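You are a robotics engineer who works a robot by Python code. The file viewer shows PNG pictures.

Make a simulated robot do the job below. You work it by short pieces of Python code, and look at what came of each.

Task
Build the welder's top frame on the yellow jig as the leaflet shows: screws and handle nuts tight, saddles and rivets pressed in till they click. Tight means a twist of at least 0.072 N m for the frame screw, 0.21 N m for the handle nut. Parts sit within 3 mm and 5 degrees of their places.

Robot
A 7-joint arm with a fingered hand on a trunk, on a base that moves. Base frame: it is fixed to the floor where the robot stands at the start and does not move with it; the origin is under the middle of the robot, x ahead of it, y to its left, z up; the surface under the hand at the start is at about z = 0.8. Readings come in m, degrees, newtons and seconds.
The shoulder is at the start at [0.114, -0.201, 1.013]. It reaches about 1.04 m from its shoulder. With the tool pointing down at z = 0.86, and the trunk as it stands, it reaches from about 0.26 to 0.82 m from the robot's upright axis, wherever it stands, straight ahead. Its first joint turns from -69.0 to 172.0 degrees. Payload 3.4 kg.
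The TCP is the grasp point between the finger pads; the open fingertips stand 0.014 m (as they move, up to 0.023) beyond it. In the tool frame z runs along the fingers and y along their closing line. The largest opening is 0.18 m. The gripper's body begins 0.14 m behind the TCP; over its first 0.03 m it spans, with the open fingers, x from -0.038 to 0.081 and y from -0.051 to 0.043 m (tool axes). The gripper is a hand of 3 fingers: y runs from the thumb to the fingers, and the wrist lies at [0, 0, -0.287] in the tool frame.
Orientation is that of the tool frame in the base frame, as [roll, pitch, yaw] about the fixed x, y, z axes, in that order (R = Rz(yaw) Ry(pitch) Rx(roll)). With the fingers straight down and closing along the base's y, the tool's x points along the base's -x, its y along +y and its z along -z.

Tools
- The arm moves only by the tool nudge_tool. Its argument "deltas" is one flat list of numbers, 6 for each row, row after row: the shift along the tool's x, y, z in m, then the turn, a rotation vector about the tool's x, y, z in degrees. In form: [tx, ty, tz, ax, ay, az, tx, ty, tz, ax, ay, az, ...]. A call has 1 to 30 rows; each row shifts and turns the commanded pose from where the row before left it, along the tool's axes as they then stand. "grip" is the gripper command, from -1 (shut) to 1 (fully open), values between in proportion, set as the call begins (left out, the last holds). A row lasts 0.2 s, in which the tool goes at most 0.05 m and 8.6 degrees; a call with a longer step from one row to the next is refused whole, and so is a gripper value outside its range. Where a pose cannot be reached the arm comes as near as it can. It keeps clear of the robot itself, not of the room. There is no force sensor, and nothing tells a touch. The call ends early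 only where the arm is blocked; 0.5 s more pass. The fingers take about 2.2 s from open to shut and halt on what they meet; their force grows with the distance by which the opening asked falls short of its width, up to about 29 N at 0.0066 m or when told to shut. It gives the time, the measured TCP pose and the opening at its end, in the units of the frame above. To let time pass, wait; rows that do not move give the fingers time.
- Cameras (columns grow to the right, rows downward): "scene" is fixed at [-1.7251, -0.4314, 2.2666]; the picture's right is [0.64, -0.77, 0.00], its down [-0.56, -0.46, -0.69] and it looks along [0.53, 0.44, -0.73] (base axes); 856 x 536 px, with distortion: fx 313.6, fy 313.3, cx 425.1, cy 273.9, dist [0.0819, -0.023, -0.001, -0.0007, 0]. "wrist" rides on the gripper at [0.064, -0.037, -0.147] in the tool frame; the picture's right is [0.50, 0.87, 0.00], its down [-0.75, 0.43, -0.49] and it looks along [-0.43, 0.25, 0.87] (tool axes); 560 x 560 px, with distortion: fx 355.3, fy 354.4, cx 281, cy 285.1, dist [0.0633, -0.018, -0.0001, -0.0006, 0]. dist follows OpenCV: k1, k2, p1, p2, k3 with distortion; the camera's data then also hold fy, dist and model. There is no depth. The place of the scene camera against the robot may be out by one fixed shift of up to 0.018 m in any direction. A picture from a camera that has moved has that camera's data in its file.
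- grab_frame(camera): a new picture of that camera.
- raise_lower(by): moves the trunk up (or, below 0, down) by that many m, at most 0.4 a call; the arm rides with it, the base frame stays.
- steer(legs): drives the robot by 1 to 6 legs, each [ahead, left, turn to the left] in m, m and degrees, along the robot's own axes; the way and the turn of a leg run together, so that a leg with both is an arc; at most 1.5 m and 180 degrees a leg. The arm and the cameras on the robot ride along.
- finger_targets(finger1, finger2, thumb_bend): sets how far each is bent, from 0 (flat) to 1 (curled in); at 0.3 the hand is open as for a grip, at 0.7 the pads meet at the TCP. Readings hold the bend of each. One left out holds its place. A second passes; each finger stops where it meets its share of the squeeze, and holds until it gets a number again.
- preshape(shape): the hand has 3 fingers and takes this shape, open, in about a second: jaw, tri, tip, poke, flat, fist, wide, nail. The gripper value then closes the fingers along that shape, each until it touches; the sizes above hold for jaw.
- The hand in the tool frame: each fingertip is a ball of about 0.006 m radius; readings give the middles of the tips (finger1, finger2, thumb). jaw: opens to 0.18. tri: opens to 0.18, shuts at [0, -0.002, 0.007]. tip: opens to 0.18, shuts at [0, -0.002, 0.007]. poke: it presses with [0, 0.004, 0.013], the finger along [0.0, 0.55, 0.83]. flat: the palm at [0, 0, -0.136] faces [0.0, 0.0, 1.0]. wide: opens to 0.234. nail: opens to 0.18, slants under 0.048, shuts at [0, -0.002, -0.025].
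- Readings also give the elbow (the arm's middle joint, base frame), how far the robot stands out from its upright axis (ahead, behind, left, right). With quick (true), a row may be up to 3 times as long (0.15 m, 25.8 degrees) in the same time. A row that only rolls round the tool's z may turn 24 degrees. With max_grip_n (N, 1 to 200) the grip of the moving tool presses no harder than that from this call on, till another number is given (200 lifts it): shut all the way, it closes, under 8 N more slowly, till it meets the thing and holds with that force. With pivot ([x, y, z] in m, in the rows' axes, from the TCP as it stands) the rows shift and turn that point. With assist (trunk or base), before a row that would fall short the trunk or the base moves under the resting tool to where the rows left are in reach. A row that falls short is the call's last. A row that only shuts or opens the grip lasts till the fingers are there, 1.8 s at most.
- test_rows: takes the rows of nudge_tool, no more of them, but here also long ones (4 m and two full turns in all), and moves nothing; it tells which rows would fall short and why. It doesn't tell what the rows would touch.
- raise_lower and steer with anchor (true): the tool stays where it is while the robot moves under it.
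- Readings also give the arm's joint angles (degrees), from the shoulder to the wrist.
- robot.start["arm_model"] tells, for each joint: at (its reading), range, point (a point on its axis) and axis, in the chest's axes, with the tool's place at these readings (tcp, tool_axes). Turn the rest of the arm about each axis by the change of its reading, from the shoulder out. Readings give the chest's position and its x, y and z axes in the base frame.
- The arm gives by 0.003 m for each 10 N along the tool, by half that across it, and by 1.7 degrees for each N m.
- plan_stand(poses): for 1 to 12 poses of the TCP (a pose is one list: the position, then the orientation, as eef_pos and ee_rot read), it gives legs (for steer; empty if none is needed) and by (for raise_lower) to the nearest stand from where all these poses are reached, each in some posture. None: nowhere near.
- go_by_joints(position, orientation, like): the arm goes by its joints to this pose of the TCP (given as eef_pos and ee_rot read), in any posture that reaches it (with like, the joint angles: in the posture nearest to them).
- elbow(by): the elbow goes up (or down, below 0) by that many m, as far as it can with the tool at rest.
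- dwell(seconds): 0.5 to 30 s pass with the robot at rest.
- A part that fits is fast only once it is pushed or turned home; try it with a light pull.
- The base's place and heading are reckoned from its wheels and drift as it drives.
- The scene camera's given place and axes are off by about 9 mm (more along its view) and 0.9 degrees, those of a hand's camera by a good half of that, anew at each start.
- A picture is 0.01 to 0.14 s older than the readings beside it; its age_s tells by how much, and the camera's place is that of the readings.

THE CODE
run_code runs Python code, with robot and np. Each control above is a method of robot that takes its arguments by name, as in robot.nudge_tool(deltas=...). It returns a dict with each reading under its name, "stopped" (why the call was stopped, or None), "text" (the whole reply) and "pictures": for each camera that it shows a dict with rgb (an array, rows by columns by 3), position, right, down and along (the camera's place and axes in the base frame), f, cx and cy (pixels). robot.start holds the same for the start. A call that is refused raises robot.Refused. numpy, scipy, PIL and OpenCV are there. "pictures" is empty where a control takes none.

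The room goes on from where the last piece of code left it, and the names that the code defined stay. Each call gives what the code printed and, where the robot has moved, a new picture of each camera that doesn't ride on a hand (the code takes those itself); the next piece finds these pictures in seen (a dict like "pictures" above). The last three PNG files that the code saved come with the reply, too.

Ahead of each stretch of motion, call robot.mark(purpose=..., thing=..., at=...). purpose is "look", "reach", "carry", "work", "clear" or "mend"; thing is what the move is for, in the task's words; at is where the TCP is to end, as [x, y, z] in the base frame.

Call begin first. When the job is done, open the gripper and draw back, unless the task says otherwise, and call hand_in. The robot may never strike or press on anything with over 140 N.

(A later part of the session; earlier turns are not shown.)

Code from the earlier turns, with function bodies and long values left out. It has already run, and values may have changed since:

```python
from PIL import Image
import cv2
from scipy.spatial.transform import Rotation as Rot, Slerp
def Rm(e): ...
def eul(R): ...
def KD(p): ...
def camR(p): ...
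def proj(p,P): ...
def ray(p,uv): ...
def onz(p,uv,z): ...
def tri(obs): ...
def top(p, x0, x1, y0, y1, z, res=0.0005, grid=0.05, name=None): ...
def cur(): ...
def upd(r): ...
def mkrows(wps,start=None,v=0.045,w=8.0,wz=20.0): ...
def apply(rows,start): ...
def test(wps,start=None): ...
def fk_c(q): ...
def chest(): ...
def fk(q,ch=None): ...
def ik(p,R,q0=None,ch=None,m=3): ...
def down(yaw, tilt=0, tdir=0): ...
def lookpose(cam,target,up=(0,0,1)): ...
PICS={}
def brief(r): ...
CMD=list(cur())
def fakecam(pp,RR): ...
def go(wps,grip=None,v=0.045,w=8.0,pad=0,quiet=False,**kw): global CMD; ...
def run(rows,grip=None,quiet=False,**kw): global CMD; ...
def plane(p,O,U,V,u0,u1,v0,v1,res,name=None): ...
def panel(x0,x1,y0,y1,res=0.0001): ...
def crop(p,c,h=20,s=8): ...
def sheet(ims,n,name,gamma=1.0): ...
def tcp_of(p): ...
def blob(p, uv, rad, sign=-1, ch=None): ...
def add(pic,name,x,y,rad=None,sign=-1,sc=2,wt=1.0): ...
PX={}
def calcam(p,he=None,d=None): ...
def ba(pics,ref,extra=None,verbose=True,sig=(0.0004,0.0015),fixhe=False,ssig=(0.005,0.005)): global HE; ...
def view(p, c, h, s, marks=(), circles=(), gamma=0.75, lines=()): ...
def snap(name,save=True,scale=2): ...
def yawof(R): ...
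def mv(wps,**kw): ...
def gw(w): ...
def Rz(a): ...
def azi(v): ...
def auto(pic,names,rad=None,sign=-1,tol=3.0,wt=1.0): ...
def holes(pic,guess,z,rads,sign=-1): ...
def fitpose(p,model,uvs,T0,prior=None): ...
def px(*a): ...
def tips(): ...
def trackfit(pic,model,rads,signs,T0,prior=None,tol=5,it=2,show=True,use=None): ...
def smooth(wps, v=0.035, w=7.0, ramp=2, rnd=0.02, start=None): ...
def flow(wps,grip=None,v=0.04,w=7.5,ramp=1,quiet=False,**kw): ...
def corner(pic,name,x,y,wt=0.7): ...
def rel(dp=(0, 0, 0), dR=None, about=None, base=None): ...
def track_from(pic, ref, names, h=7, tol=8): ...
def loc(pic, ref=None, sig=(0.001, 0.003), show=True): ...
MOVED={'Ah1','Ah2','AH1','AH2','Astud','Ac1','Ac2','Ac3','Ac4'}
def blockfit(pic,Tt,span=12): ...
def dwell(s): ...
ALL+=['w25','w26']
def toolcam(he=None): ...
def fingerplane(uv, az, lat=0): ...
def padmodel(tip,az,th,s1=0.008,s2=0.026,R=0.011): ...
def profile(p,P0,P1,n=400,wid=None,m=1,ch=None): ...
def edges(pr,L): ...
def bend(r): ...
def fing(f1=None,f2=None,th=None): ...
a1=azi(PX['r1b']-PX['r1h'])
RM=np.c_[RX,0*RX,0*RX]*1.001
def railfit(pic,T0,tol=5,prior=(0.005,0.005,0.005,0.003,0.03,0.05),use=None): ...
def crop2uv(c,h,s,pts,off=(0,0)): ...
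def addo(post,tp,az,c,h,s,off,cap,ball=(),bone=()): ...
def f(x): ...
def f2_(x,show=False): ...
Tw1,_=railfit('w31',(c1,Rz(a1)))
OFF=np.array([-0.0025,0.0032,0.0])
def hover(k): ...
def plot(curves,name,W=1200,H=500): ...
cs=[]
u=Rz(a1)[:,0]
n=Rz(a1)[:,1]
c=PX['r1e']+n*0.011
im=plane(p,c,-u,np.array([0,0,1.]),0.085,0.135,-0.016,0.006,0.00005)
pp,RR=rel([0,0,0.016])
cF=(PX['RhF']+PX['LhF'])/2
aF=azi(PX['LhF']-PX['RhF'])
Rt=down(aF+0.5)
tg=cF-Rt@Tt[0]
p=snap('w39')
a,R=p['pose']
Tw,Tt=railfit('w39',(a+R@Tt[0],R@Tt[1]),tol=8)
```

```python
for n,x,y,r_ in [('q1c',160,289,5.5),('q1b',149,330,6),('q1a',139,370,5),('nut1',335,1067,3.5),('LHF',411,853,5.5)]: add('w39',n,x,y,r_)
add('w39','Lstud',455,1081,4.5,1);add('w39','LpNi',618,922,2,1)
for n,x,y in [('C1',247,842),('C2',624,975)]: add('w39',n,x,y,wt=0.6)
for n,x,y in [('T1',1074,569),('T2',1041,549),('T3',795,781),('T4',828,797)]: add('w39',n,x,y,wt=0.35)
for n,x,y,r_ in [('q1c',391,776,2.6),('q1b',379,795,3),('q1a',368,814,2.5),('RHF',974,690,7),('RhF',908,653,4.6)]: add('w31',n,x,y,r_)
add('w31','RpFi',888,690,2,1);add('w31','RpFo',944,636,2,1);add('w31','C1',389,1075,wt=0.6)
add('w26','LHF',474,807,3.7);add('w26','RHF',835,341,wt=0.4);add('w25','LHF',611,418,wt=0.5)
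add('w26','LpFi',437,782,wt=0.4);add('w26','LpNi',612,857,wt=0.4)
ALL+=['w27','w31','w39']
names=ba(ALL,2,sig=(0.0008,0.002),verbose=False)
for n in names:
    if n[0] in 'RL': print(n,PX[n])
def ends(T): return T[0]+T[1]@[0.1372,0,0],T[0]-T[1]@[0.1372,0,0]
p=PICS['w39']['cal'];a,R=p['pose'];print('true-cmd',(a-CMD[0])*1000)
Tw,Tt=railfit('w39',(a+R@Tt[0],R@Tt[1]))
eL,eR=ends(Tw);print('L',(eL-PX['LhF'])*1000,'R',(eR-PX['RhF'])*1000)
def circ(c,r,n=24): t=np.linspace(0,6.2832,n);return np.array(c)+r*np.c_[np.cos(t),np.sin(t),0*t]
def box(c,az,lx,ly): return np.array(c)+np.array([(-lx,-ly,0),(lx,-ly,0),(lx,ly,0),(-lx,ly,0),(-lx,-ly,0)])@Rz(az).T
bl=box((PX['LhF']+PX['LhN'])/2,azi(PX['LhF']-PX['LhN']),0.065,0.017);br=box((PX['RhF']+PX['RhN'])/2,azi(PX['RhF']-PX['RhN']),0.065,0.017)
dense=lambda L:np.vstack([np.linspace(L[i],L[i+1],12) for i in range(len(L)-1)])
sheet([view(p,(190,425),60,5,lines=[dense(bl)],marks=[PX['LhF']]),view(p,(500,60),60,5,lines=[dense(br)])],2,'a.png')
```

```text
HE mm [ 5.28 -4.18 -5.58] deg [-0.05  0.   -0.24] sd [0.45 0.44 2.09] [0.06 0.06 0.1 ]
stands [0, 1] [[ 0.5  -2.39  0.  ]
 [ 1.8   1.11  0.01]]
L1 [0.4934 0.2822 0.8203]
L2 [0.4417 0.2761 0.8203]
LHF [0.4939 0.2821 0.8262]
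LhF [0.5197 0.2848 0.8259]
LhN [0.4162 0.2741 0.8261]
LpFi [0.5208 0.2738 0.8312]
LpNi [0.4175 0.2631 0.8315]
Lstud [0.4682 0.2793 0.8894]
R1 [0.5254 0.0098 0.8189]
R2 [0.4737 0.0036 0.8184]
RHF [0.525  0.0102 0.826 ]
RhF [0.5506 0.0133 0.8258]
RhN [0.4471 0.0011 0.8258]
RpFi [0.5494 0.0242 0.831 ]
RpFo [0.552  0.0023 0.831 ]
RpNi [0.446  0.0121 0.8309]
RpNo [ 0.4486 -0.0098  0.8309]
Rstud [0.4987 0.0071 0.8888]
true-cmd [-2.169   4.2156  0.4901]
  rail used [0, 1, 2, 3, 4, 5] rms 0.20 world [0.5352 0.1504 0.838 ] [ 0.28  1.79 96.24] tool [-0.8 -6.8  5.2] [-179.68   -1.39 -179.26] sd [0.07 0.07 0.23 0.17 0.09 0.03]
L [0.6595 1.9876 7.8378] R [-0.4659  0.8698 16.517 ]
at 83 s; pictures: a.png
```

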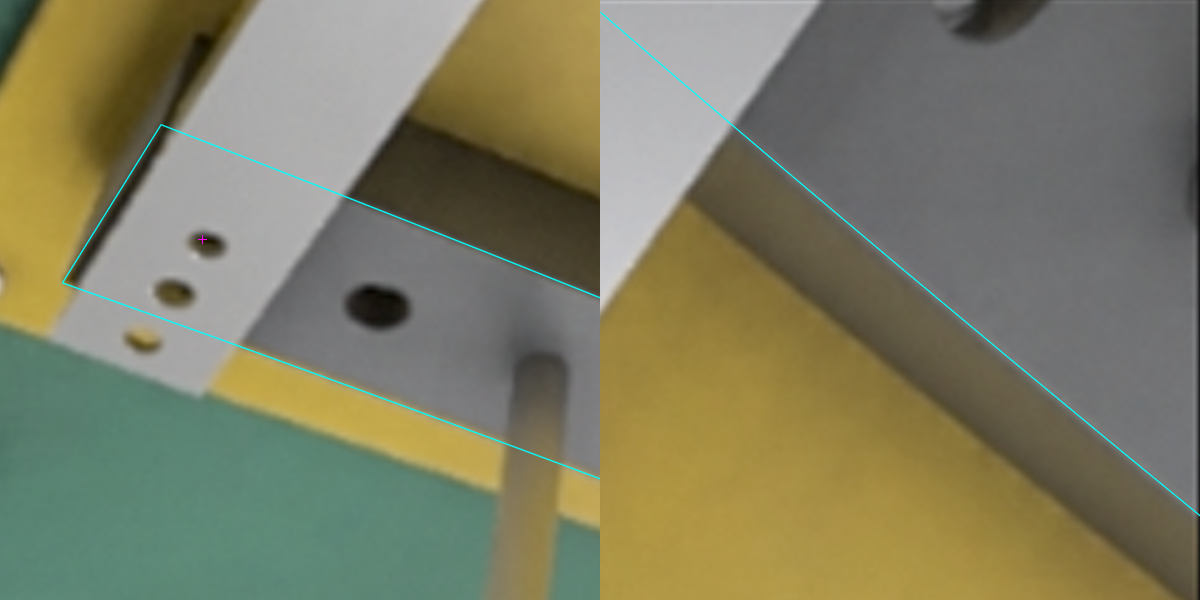

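```python
MOVED|={'r1'+c for c in 'abcdefghi'}|{'r2'+c for c in 'abcdefghi'}
def railcheck(name,ref,L,Rr,save=False):
    global Tw,Tt
    p=snap(name,save);p=loc(name,ref);a,R=p['pose'];Tw,Tt=railfit(name,(a+R@Tt[0],R@Tt[1]),tol=8)
    eL,eR=ends(Tw);eL=eL-PX[L];eR=eR-PX[Rr];print('   L',np.round(eL*1000,2),'R',np.round(eR*1000,2));return eL,eR
def railcorr(eL,eR,dz=0,k=1.0):
    u=Tw[1][:,0];n=np.array([-u[1],u[0],0]);dyaw=-np.degrees((eL-eR)@n/0.2744);m=-(eL+eR)/2*k;m[2]=dz
    return rel(m,Rz(dyaw*k),Tw[0])
eL,eR=eL-PX['LhF'],eR-PX['RhF']
pp,RR=railcorr(eL,eR,-0.0007);flow([(pp,RR,0.002)],ramp=0);tips()
eL,eR=railcheck('w40','w39','LhF','RhF',True)
```

```text
t 83.9 pos [0.5282, 0.1468, 0.8429] rot [179.8, -0.3, -83.0] w 0.0245 q [127.5, 55.3, -93.0, 117.9, -75.0, 96.4, 55.9] stop None
   meas-cmd mm [-2.5  3.6  0.9] deg [-0.32  0.16 -0.2 ]
   tips [[9.0, 8.7, 6.2], [-10.7, 8.4, 6.1], [-0.1, -20.5, 7.0]] bend [0.68, 0.67, 0.64] w 0.0245
w40 pose [0.5286 0.1471 0.8429] yaw 97.05 tilt [ 0.01 -0.23] | meas-cmd [-2.1  3.9  0.9] [-0.23 -0.01 -0.15]
  loc w40 13 feat, med 0.09 corr [ 0.28 -0.11 -0.2  -0.1   0.   -0.07] true-cmd [-1.8  3.8  0.7] []
  rail used [0, 1, 2, 3, 4, 5] rms 0.21 world [0.5356 0.1485 0.8375] [ 0.35  1.67 96.39] tool [-0.7 -6.8  5.1] [-179.67   -1.35 -179.41] sd [0.07 0.07 0.23 0.17 0.1  0.03]
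   L [0.62 0.05 7.59] R [ 0.19 -1.   15.73]
at 84 s; pictures: scene, w40.png
```

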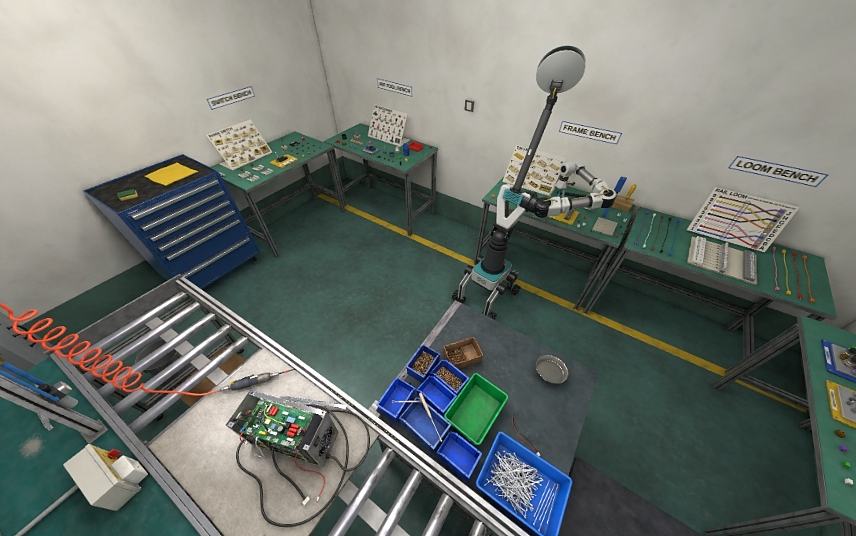

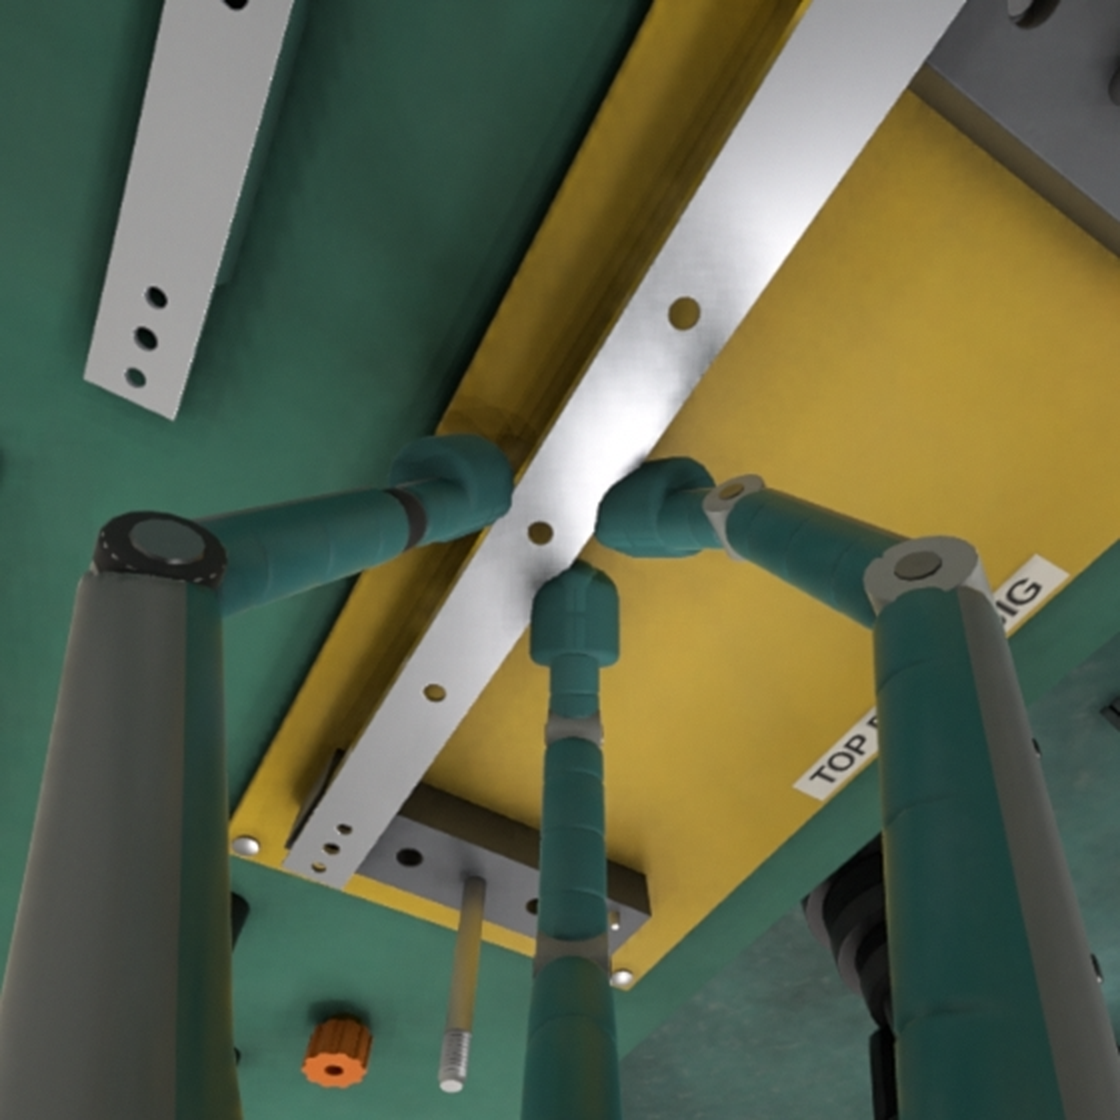

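```python
pp,RR=rel([-0.0005,0.0001,-0.0003]);flow([(pp,RR,0.001),(pp+[0,0,-0.005],RR,0.0025)],ramp=0);tips()
eL,eR=railcheck('w41','w39','LhF','RhF',False)
p=PICS['w41']['cal'];sheet([view(PICS['w40']['cal'],(170,428),30,10),view(p,(170,428),30,10)],2,'a.png')
```

```text
t 85.0 pos [0.5294, 0.1457, 0.8388] rot [179.8, -0.3, -83.0] w 0.0245 q [127.1, 55.4, -93.1, 118.4, -75.5, 96.0, 56.2] stop None
   meas-cmd mm [-0.8  2.4  2.1] deg [-0.32  0.16 -0.2 ]
   tips [[9.0, 8.7, 6.2], [-10.7, 8.4, 6.1], [-0.1, -20.5, 7.0]] bend [0.68, 0.67, 0.64] w 0.0245
w41 pose [0.5266 0.1474 0.8384] yaw 97.02 tilt [ 0.07 -0.43] | meas-cmd [-3.6  4.1  1.7] [-0.43 -0.07 -0.18]
  loc w41 13 feat, med 0.07 corr [ 0.86 -0.19 -0.59  0.06  0.04 -0.05] true-cmd [-2.8  3.9  1.1] []
  rail used [0, 1, 2, 3, 4, 5] rms 0.10 world [0.5342 0.1487 0.8327] [ 0.34  1.68 96.25] tool [-0.7 -6.9  5.1] [-179.68   -1.32 -179.28] sd [0.07 0.06 0.22 0.17 0.08 0.03]
   L [-0.43  0.28  2.78] R [-1.5  -0.85 10.97]
at 85 s; pictures: scene, a.png
```

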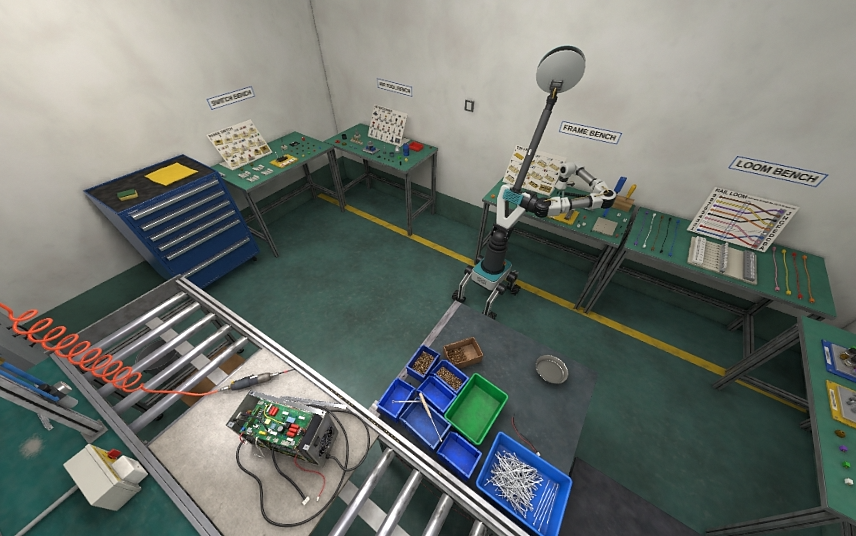

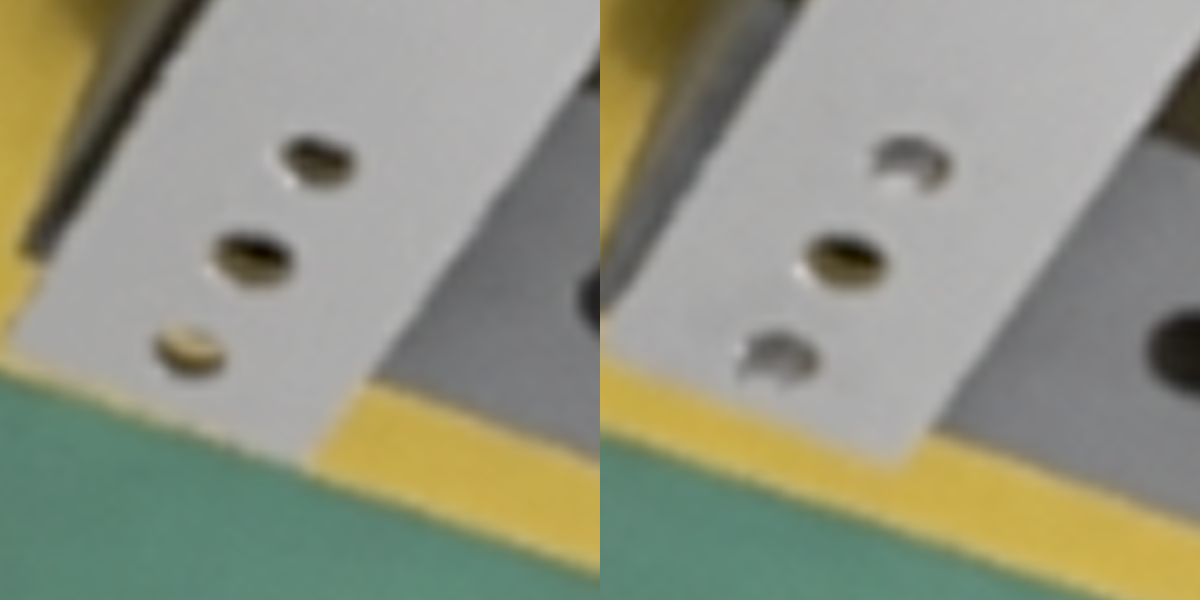

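```python
def railmove(dR_,dL=(0,0,0)):
    # move the right end by dR_ and the left end by dL (world), as a rigid turn about the left end
    L,Rr=ends(Tw);v0=Rr-L;v1=v0+np.array(dR_)-np.array(dL);ax=np.cross(v0,v1);ang=np.arcsin(np.linalg.norm(ax)/np.linalg.norm(v0)/np.linalg.norm(v1))
    return rel(dL,Rot.from_rotvec(ax/max(np.linalg.norm(ax),1e-12)*ang).as_matrix(),L)
pp,RR=railmove([0.0013,0.0003,-0.0036],[0.0003,0.0002,-0.0003]);flow([(pp,RR,0.0015)],ramp=0);tips()
eL,eR=railcheck('w42','w39','LhF','RhF',False)
```

```text
t 85.7 pos [0.5292, 0.1463, 0.8367] rot [-180.0, 0.5, -82.5] w 0.0245 q [126.7, 56.0, -93.0, 118.5, -75.5, 95.4, 55.3] stop None
   meas-cmd mm [-1.8  2.8  2. ] deg [-0.19 -0.02  0.09]
   tips [[9.0, 8.7, 6.2], [-10.7, 8.4, 6.1], [-0.1, -20.5, 7.0]] bend [0.68, 0.67, 0.64] w 0.0245
w42 pose [0.5266 0.1478 0.8377] yaw 97.42 tilt [0.   0.45] | meas-cmd [-4.4  4.3  3. ] [-0.23 -0.08  0.01]
  loc w42 12 feat, med 0.09 corr [ 1.35 -0.6  -1.73 -0.07 -0.07  0.01] true-cmd [-3.1  3.7  1.2] []
  rail used [0, 1, 2, 3, 4, 5] rms 0.10 world [0.5348 0.1488 0.8308] [ 0.21  0.95 96.46] tool [-0.7 -7.   5.2] [-179.68   -1.33 -179.03] sd [0.07 0.07 0.23 0.17 0.08 0.03]
   L [-0.35  0.33  2.59] R [-0.43 -0.77  7.26]
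at 86 s; pictures: scene
```

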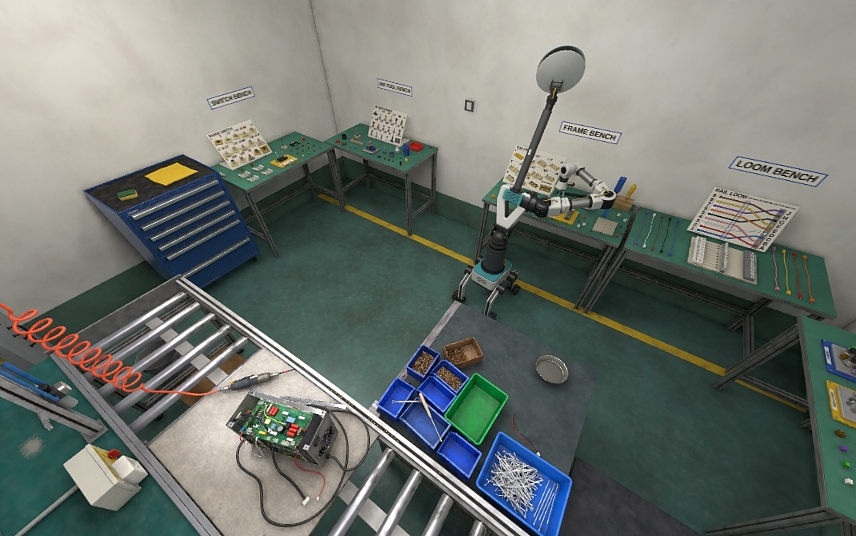

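```python
pp,RR=railmove([0.0004,0.0004,-0.0062],[0.0001,0.0004,-0.0014]);flow([(pp,RR,0.0015)],ramp=0);tips()
eL,eR=railcheck('w43','w39','LhF','RhF',True)
```

```text
t 86.5 pos [0.5301, 0.1465, 0.8338] rot [-180.0, 1.3, -82.5] w 0.0245 q [126.0, 56.6, -92.9, 118.5, -75.7, 94.7, 54.7] stop None
   meas-cmd mm [-1.2  2.7  2.9] deg [-0.39 -0.03  0.03]
   tips [[9.0, 8.7, 6.2], [-10.7, 8.4, 6.1], [-0.1, -20.5, 7.0]] bend [0.68, 0.67, 0.64] w 0.0245
w43 pose [0.5281 0.1476 0.8341] yaw 97.43 tilt [0.1  1.13] | meas-cmd [-3.2  3.8  3.2] [-0.55 -0.29 -0.04]
  loc w43 12 feat, med 0.12 corr [ 0.93  0.17 -1.42  0.05 -0.   -0.01] true-cmd [-2.2  4.   1.8] []
  rail used [0, 1, 2, 3, 4, 5] rms 0.05 world [0.5357 0.1494 0.8282] [ 0.09  0.09 96.52] tool [-0.7 -6.8  4.6] [-179.68   -1.25 -179.09] sd [0.07 0.07 0.22 0.17 0.08 0.03]
   L [0.4  0.94 2.05] R [ 0.6  -0.16  2.6 ]
at 87 s; pictures: scene, w43.png
```

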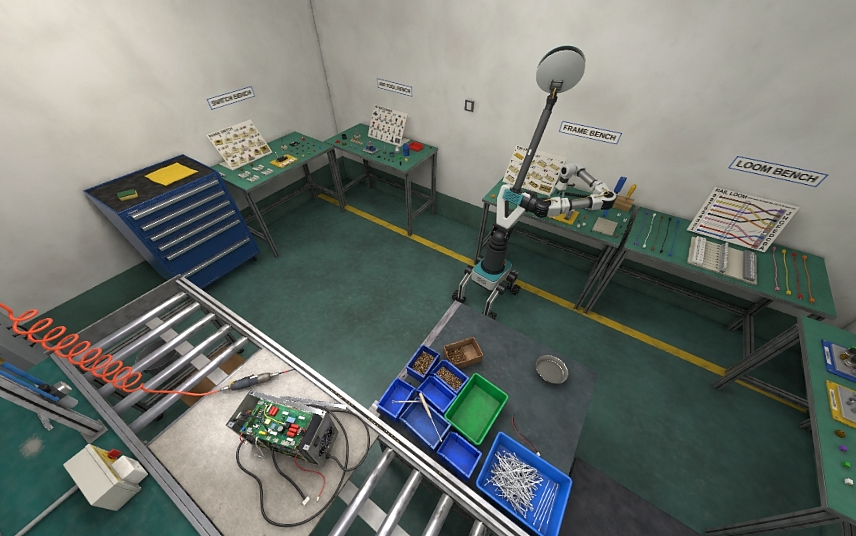

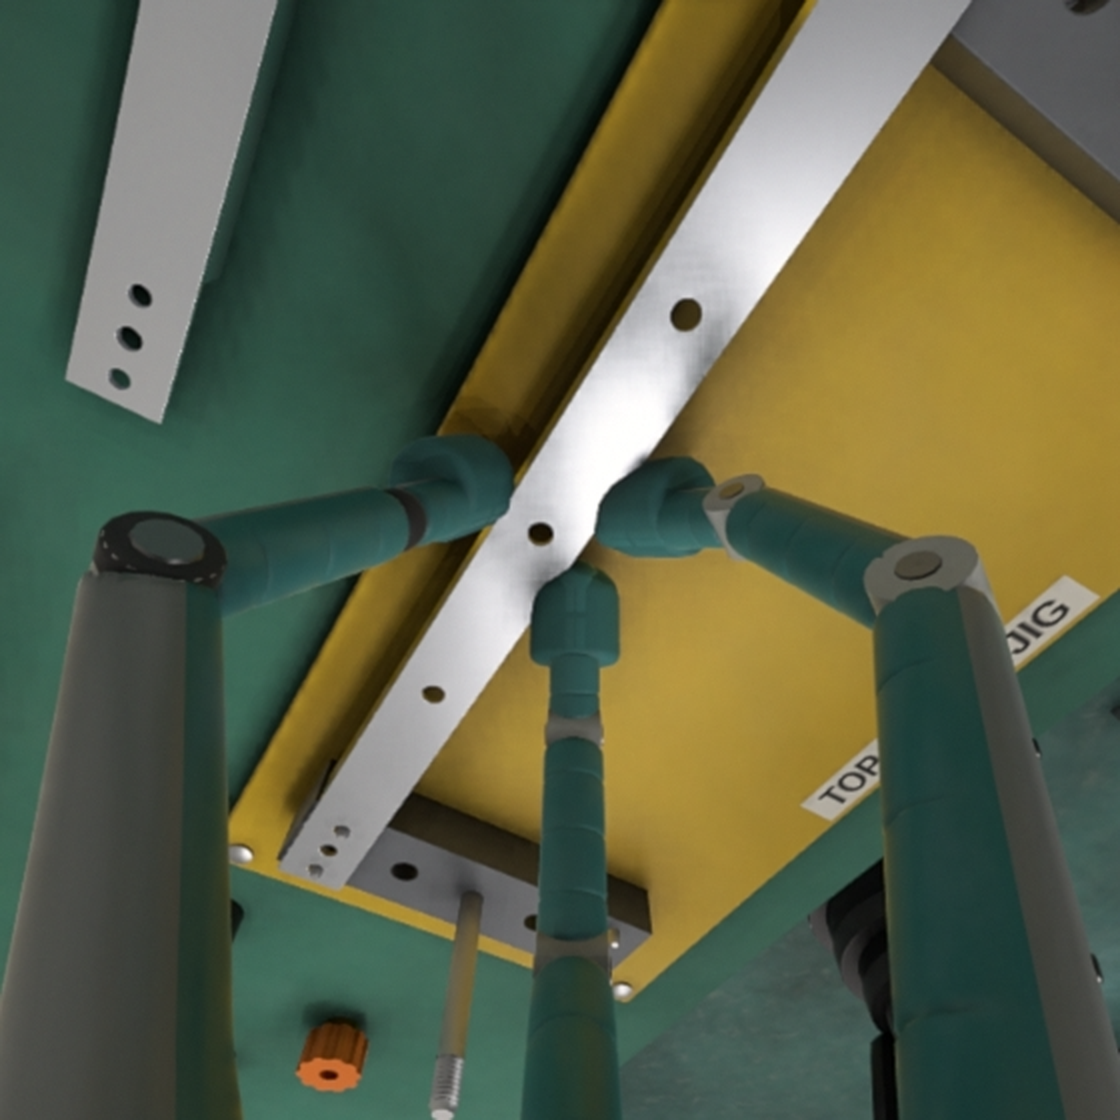

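```python
RAIL_F=Tw
here=CMD[0]+OFF
robot.mark(purpose='clear',thing='far rail',at=[float(here[0]),float(here[1]),0.855])
run(np.zeros((1,6)),grip=gw(0.046),quiet=True)
c1=Tw1[0].copy();a1=eul(Tw1[1])[2];R1_=down(a1+0.2)
OFF=np.array([-0.0025,0.0036,0.0012])
g1=c1+R1_[:,1]*0.0068-R1_[:,0]*0.0003;g1[2]=0.8133
robot.mark(purpose='reach',thing='near rail',at=[float(x) for x in g1])
flow([(here+[0,0,0.022],None,0.022),(g1+[-0.01,0.01,0.036],R1_),(g1+[0,0,0.016],R1_,0.02),(g1,R1_,0.008)],v=0.045,ramp=0);tips()
p=snap('w44');Tw,Tt=railfit('w44',Tw1,tol=8)
```

```text
t 90.3 pos [0.6499, 0.0375, 0.8143] rot [-179.8, -0.3, -82.1] w 0.0453 q [122.4, 59.1, -95.3, 95.5, -82.8, 95.9, 28.4] stop None
   meas-cmd mm [-2.4  1.9  2.2] deg [-0.27 -0.24 -0.39]
   tips [[25.2, 15.8, 7.2], [-25.0, 14.7, 6.8], [0.3, -29.7, 7.1]] bend [0.6, 0.6, 0.6] w 0.0453
w44 pose [0.6491 0.0394 0.814 ] yaw 97.87 tilt [ 0.38 -0.17] | meas-cmd [-3.2  3.9  1.9] [-0.17 -0.38 -0.42]
  rail used [0, 1, 2, 3, 4, 5] rms 0.08 world [0.6559 0.0411 0.809 ] [ 0.    0.03 98.11] tool [-0.8 -6.9  5.1] [-179.65    0.19  179.76] sd [0.07 0.06 0.23 0.17 0.09 0.03]
at 90 s; pictures: scene, w44.png
```

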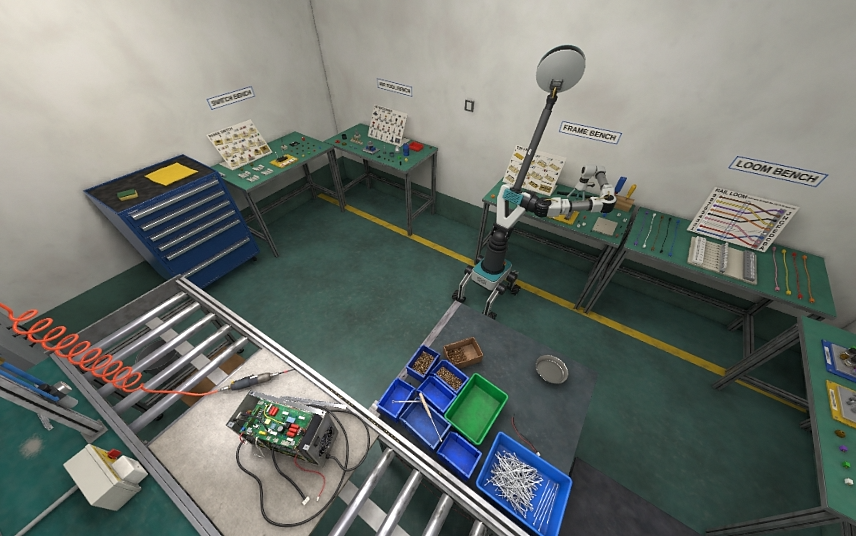

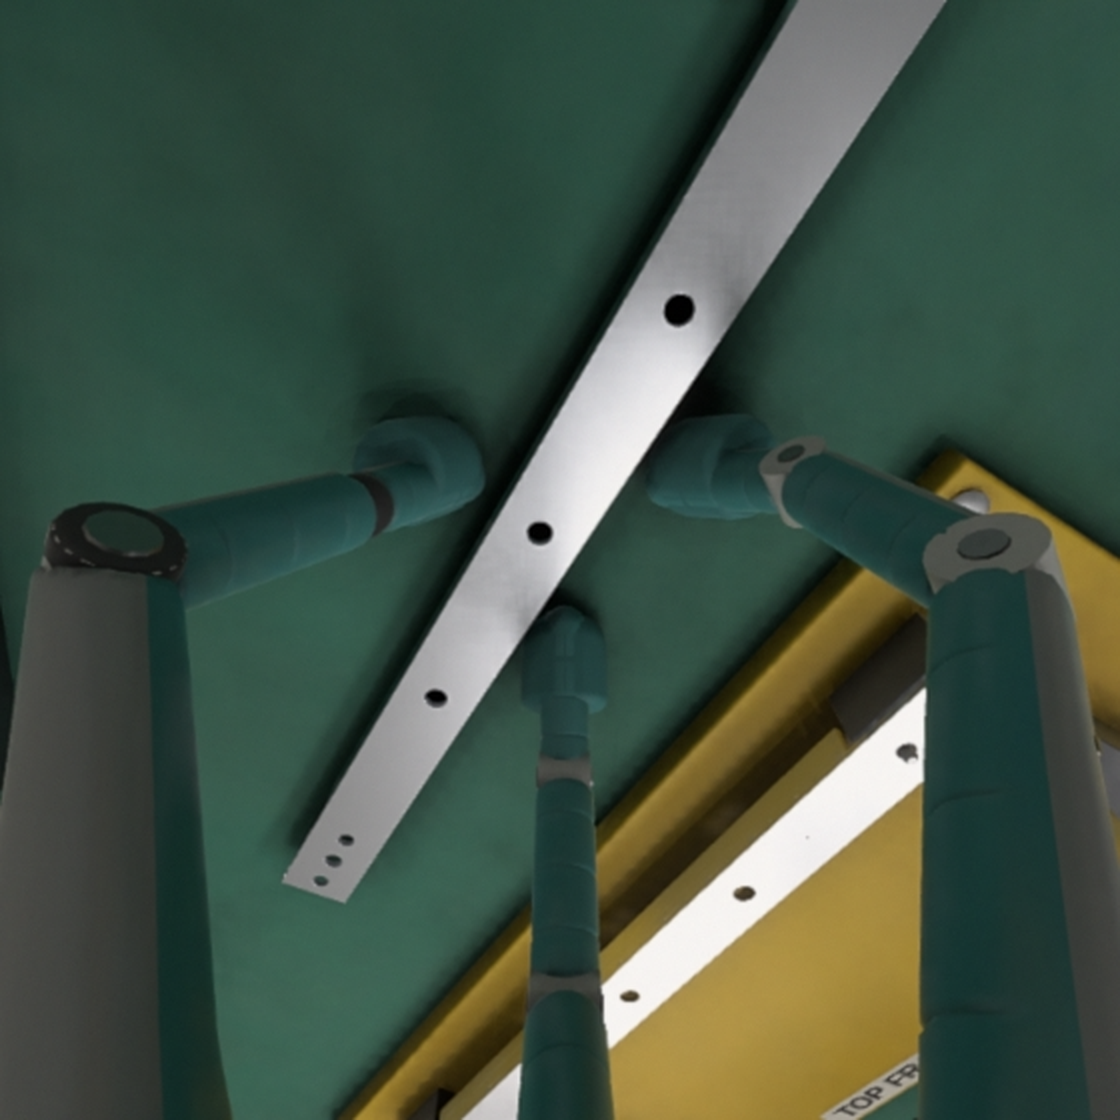

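```python
run(np.zeros((1,6)),grip=gw(0.02),max_grip_n=6);tips()
cN=(PX['RhN']+PX['LhN'])/2;aN=azi(PX['LhN']-PX['RhN']);print(cN,aN)
robot.mark(purpose='carry',thing='near rail',at=[float(cN[0])-0.007,float(cN[1]),0.833])
pp,RR=rel([0,0,0.016]);flow([(pp,RR,0.006)],ramp=0);tips()
p=snap('w45',False);a,R=p['pose'];Tw,Tt=railfit('w45',(a+R@Tt[0],R@Tt[1]),tol=8)
```

```text
t 91.5 pos [0.651, 0.0375, 0.8151] rot [-179.8, -0.2, -82.1] w 0.0292 q [122.3, 59.2, -95.3, 95.7, -82.8, 95.8, 28.4] stop None
   meas-cmd mm [-1.3  1.9  3. ] deg [-0.17 -0.23 -0.39]
   tips [[13.9, 10.0, 6.3], [-14.7, 9.7, 6.5], [0.4, -20.5, 7.2]] bend [0.65, 0.66, 0.63] w 0.0292
[0.4317 0.1376 0.826 ] 96.46131967314302
t 92.7 pos [0.652, 0.0383, 0.8298] rot [-179.8, -0.2, -82.0] w 0.0292 q [123.4, 58.7, -94.5, 94.9, -82.0, 97.6, 28.3] stop None
   meas-cmd mm [-0.3  2.7  1.7] deg [-0.17 -0.23 -0.29]
   tips [[15.4, 9.6, 5.9], [-15.4, 8.8, 5.5], [0.4, -20.5, 7.2]] bend [0.65, 0.65, 0.63] w 0.0292
w45 pose [0.6512 0.0406 0.8309] yaw 97.88 tilt [ 0.35 -0.09] | meas-cmd [-1.1  5.   2.8] [-0.09 -0.35 -0.41]
  rail used [0, 1, 2, 3, 4, 5] rms 0.05 world [0.6583 0.0421 0.8261] [ 0.02  0.22 97.47] tool [-0.5 -7.2  4.9] [-179.64   -0.09 -179.6 ] sd [0.07 0.06 0.22 0.17 0.08 0.03]
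at 93 s; pictures: scene
```

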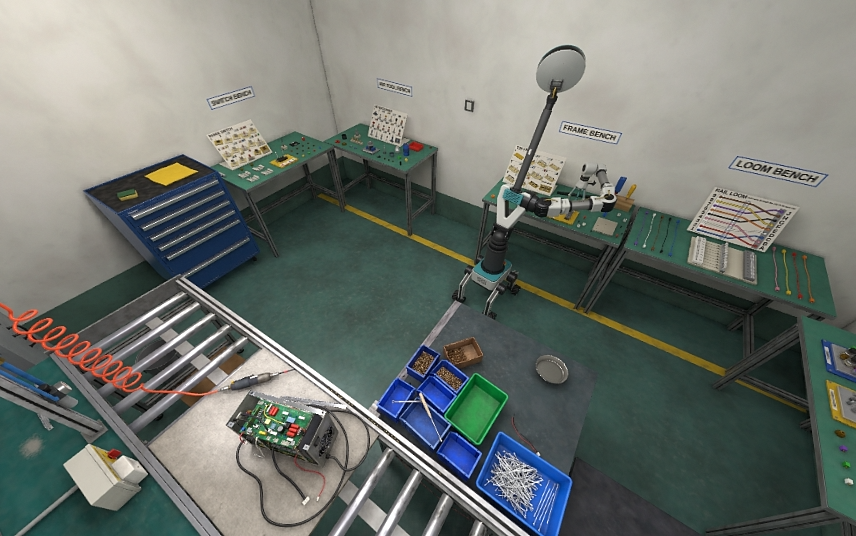

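```python
Rt=down(aN+0.55);tg=cN-Rt@Tt[0];tg[2]=0.839+Tt[0][2]
here=CMD[0]+OFF
flow([([0.61,0.07,0.885],None),([0.54,0.11,0.922],Rt),([0.445,0.135,0.922],Rt),([tg[0],tg[1],0.90],Rt),(tg,Rt,0.02)],v=0.032,ramp=2);tips()
p=snap('w46');a,R=p['pose'];Tw,Tt=railfit('w46',(a+R@Tt[0],R@Tt[1]),tol=8)
```

```text
t 95.9 pos [0.426, 0.1364, 0.843] rot [179.8, -0.3, -83.0] w 0.0292 q [129.5, 62.4, -90.7, 135.0, -70.6, 96.3, 66.4] stop None
   meas-cmd mm [-1.1  3.7  0.3] deg [-0.32  0.16 -0.01]
   tips [[15.4, 9.6, 5.9], [-15.4, 8.8, 5.5], [0.4, -20.5, 7.2]] bend [0.65, 0.66, 0.63] w 0.0292
w46 pose [0.4247 0.1374 0.8434] yaw 97.05 tilt [ 0.02 -0.4 ] | meas-cmd [-2.4  4.7  0.7] [-0.4  -0.02  0.04]
  rail used [0, 1, 2, 3, 4, 5] rms 0.20 world [0.4318 0.1388 0.8382] [ 0.38  0.5  96.55] tool [-0.6 -7.2  5.2] [-179.64   -0.1  -179.49] sd [0.07 0.06 0.22 0.17 0.09 0.03]
at 96 s; pictures: scene, w46.png
```

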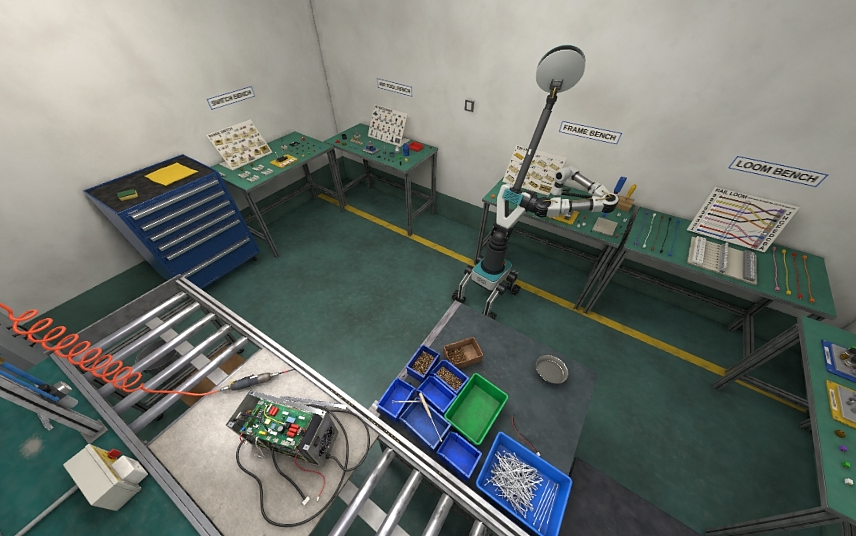

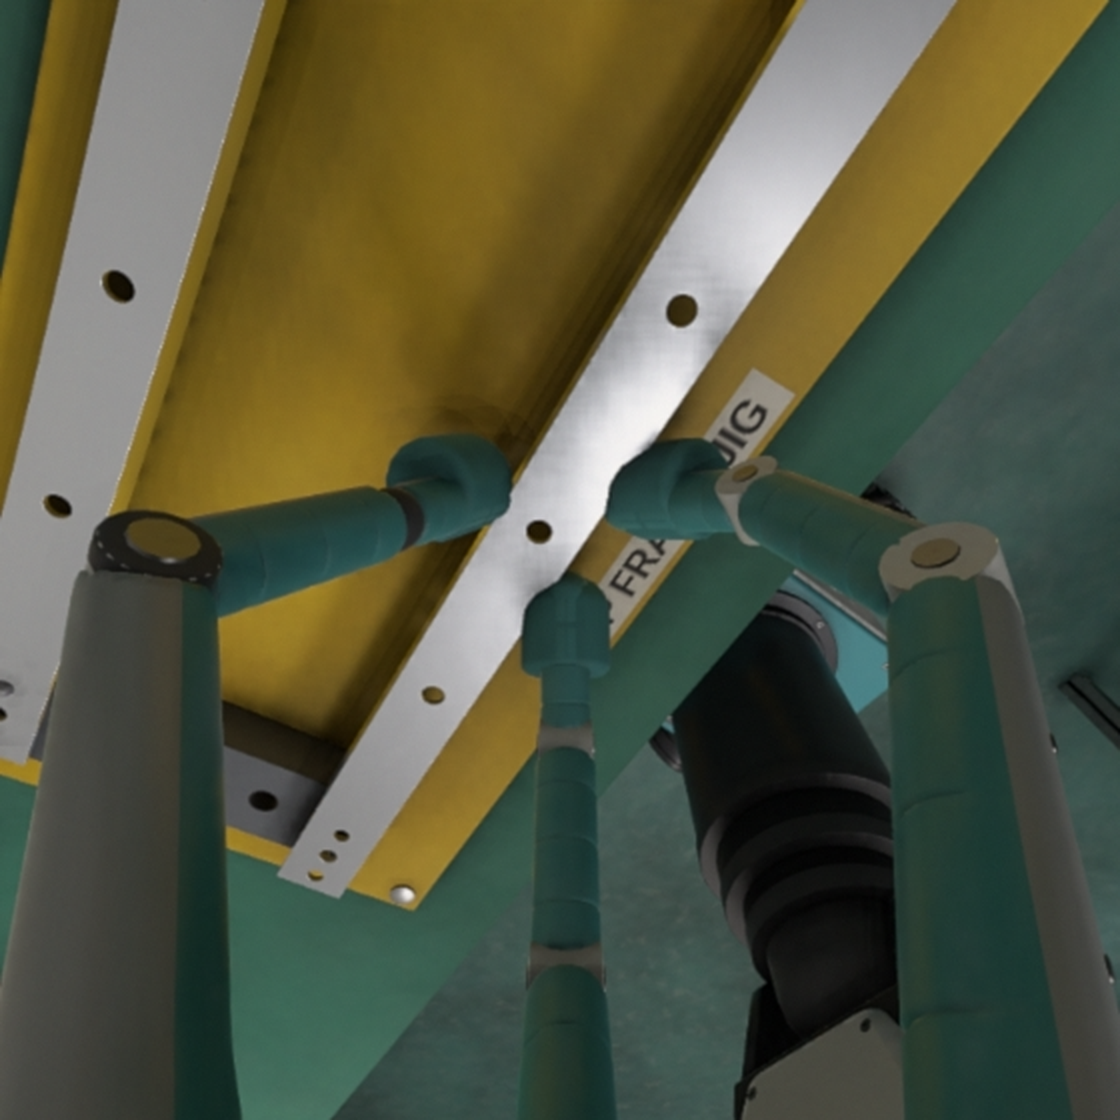

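```python
for n,i in (('Fd',3),('Fe',4),('Ff',5)): PX[n]=RAIL_F[0]+RAIL_F[1]@RM[i]
PX['LHN']=PX['LhN']+0.25*(PX['LhF']-PX['LhN'])
add('w46','Fe',118,286,8);add('w46','Fd',58,505,6.5);add('w46','LHN',263,800,6,wt=0.7);add('w46','C2',402,895,wt=0.6);add('w46','J2',414,910,wt=0.3);add('w46','T1',795,394,wt=0.35);add('w46','T2',753,369,wt=0.35)
p=loc('w46');a,R=p['pose'];Tw,Tt=railfit('w46',(a+R@Tt[0],R@Tt[1]))
eL,eR=ends(Tw);eL=eL-PX['LhN'];eR=eR-PX['RhN'];print('L',eL*1000,'R',eR*1000)
u=RAIL_F[1][:,0];n=RAIL_F[1][:,1]
for s_ in (-0.045,-0.02,0.02,0.045):
    c=RAIL_F[0]+u*s_;print(s_,edges(profile(p,c-n*0.014,c+n*0.014,wid=u*0.003,m=7,ch=[0,0,1]),0.028))
bl=box((PX['LhF']+PX['LhN'])/2,azi(PX['LhF']-PX['LhN']),0.065,0.017)
view(p,(160,410),60,8,lines=[dense(bl)],marks=[PX['LhN'],PX['LHN'],PX['C2']]).save('a.png')
```

```text
loc w46 7 feat, med 0.30 corr [-0.06 -0.61 -0.09 -0.03 -0.04 -0.07] true-cmd [-2.5  4.1  0.6] [('J2', 1.0)]
  rail used [0, 1, 2, 3, 4, 5] rms 0.20 world [0.4317 0.1382 0.8381] [ 0.35  0.53 96.48] tool [-0.6 -7.2  5.2] [-179.64   -0.1  -179.49] sd [0.07 0.06 0.22 0.17 0.09 0.03]
L [ 0.051   0.4543 10.72  ] R [ 0.0968  0.7915 13.5787]
-0.045 [-11.1   11.05]
-0.02 [-11.1   11.08]
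0.02 [-11.1   11.14]
0.045 [-11.08  11.13]
at 96 s; pictures: a.png
```

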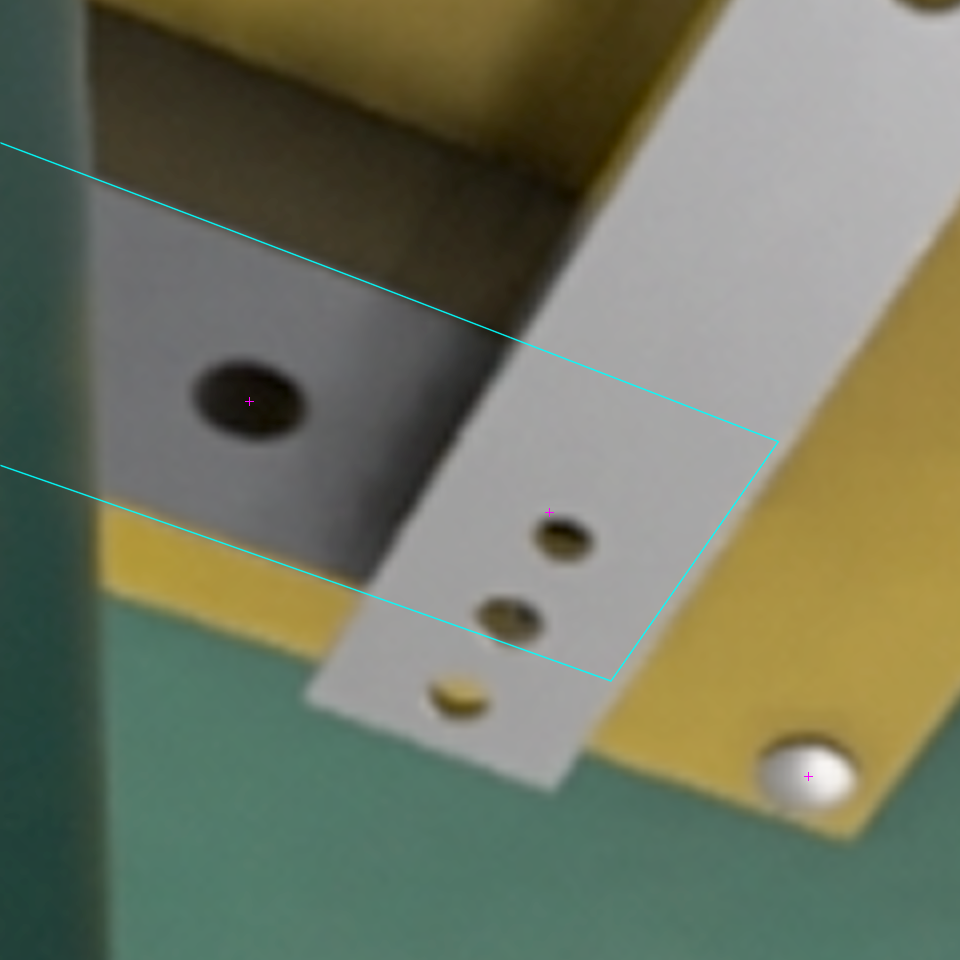

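```python
pp,RR=railmove([0.0001,-0.0005,-0.0045],[0.0001,-0.0005,-0.0062]);flow([(pp,RR,0.0025)],ramp=0);tips()
eL,eR=railcheck('w47','w46','LhN','RhN',False)
view(PICS['w47']['cal'],(170,428),30,10).save('a.png')
```

```text
t 97.0 pos [0.4256, 0.1344, 0.8379] rot [-180.0, -0.7, -82.9] w 0.0292 q [129.0, 62.3, -91.0, 135.4, -71.5, 96.0, 66.7] stop None
   meas-cmd mm [-1.6  2.2  0.6] deg [-0.34 -0.05  0.09]
   tips [[15.4, 9.6, 5.9], [-15.4, 8.8, 5.5], [0.4, -20.5, 7.2]] bend [0.65, 0.66, 0.63] w 0.0292
w47 pose [0.4252 0.1363 0.8374] yaw 97.01 tilt [ 0.29 -0.67] | meas-cmd [-2.   4.1  0.1] [-0.32 -0.25  0.  ]
  loc w47 7 feat, med 0.08 corr [-0.2  -0.13  0.41 -0.06  0.02 -0.01] true-cmd [-2.2  4.   0.5] []
  rail used [0, 1, 2, 3, 4, 5] rms 0.14 world [0.4322 0.1376 0.8328] [ 0.17  1.05 96.47] tool [-0.6 -7.3  5. ] [-179.65   -0.29 -179.47] sd [0.07 0.06 0.23 0.17 0.09 0.03]
   L [ 0.56 -0.19  4.15] R [0.57 0.18 9.49]
at 97 s; pictures: scene, a.png
```

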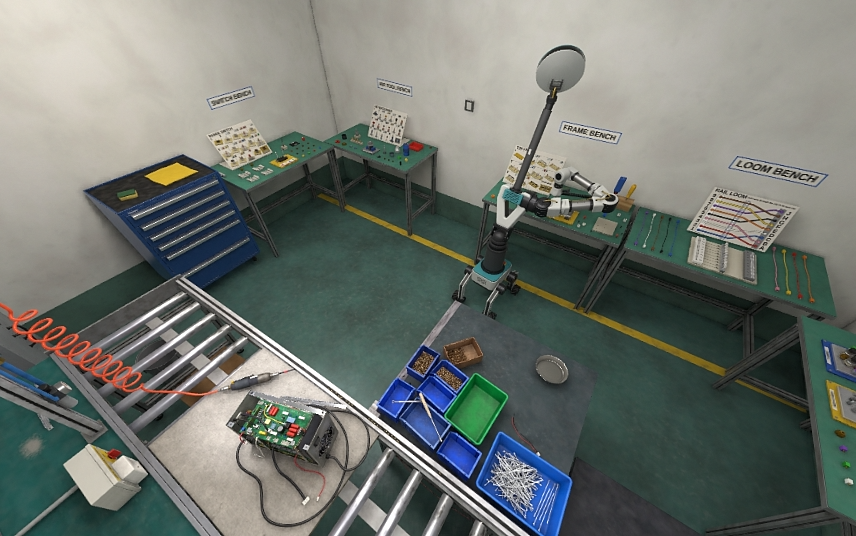

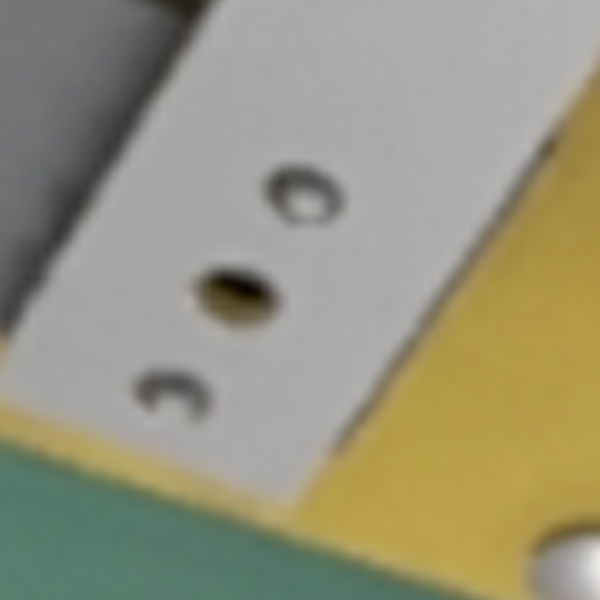

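```python
pp,RR=railmove([-0.0004,-0.0001,-0.0082],[-0.0002,-0.0001,-0.0028]);flow([(pp,RR,0.0017)],ramp=0);tips()
eL,eR=railcheck('w48','w46','LhN','RhN',False)
```

```text
t 98.1 pos [0.4263, 0.1363, 0.833] rot [179.9, 0.1, -82.9] w 0.0292 q [128.2, 63.3, -91.0, 135.7, -72.1, 95.2, 66.0] stop None
   meas-cmd mm [-0.6  4.3  1.2] deg [-0.68  0.02  0.13]
   tips [[15.4, 9.6, 5.9], [-15.4, 8.8, 5.5], [0.4, -20.5, 7.2]] bend [0.65, 0.66, 0.63] w 0.0292
w48 pose [0.4243 0.1352 0.8337] yaw 97.07 tilt [0.21 0.26] | meas-cmd [-2.6  3.2  1.9] [-0.51 -0.3   0.09]
  loc w48 7 feat, med 0.09 corr [ 0.26  1.18 -0.8  -0.11  0.01 -0.01] true-cmd [-2.4  4.4  1.1] []
  rail used [0, 1, 2, 3, 4, 5] rms 0.10 world [0.4316 0.1379 0.828 ] [ 0.14 -0.03 96.47] tool [-0.6 -7.1  4.9] [-179.65   -0.09 -179.41] sd [0.07 0.07 0.22 0.17 0.08 0.03]
   L [-0.09  0.11  1.96] R [-0.1   0.43  2.13]
at 98 s; pictures: scene
```

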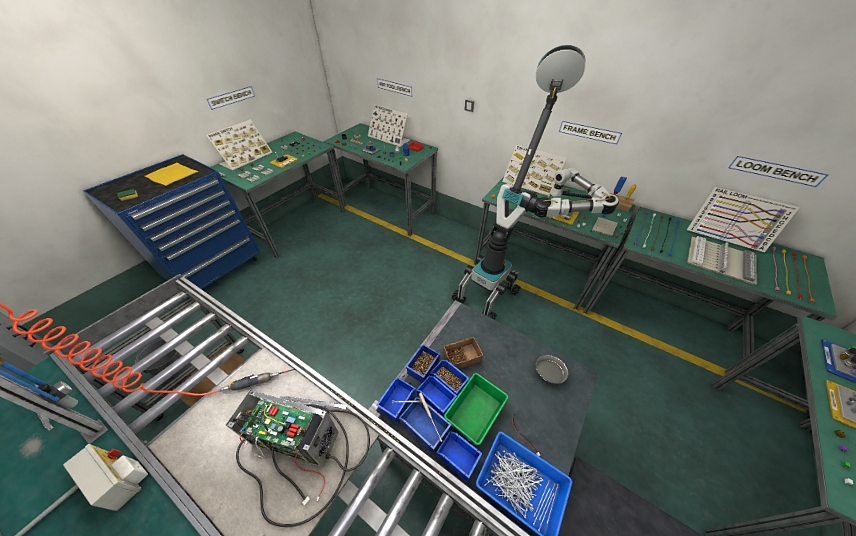

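```python
RAIL_N=Tw
for n,i in (('Nd',3),('Ne',4),('Nf',5)): PX[n]=RAIL_N[0]+RAIL_N[1]@RM[i]
ims=[view(PICS['w7']['cal'],(38,20),22,10,gamma=0.5),view(PICS['w19']['cal'],(180,90),22,10,gamma=0.5),view(PICS['w0']['cal'],(78,64),15,14.66,gamma=0.5),view(PICS['w19']['cal'],(82,184),30,7.33,gamma=0.6),view(PICS['w14']['cal'],(115,20),32,6.87,gamma=0.8),view(PICS['w26']['cal'],(535,20),25,8.8,gamma=0.6)]
sheet(ims,3,'a.png')
p=PICS['w19']['cal'];print(blob(p,(180,89),10),p['position'],onz(p,blob(p,(180,89),10)[0],0.813))
for z in (0.808,0.811,0.814,0.817):
    print(z,[onz(PICS[k]['cal'],uv,z)[0][:2] for k,uv in (('w19',blob(p,(180,89),10)[0]),('w7',px(70,14)[0]),('w0',px(692,340)[0]))])
print('base',onz(PICS['w7']['cal'],px(106,22)[0],0.80))
```

```text
(array([178.5649,  89.313 ]), np.float64(6.979273209110162)) [ 0.4383 -0.0476  1.005 ] [[ 0.4716 -0.0793  0.813 ]]
0.808 [array([ 0.4724, -0.0802]), array([ 0.4737, -0.0811]), array([ 0.4725, -0.0792])]
0.811 [array([ 0.4719, -0.0797]), array([ 0.473 , -0.0795]), array([ 0.4723, -0.08  ])]
0.814 [array([ 0.4714, -0.0792]), array([ 0.4724, -0.078 ]), array([ 0.472 , -0.0808])]
0.817 [array([ 0.4709, -0.0787]), array([ 0.4717, -0.0765]), array([ 0.4717, -0.0815])]
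base [[ 0.4717 -0.0779  0.8   ]]
at 98 s; pictures: a.png
```

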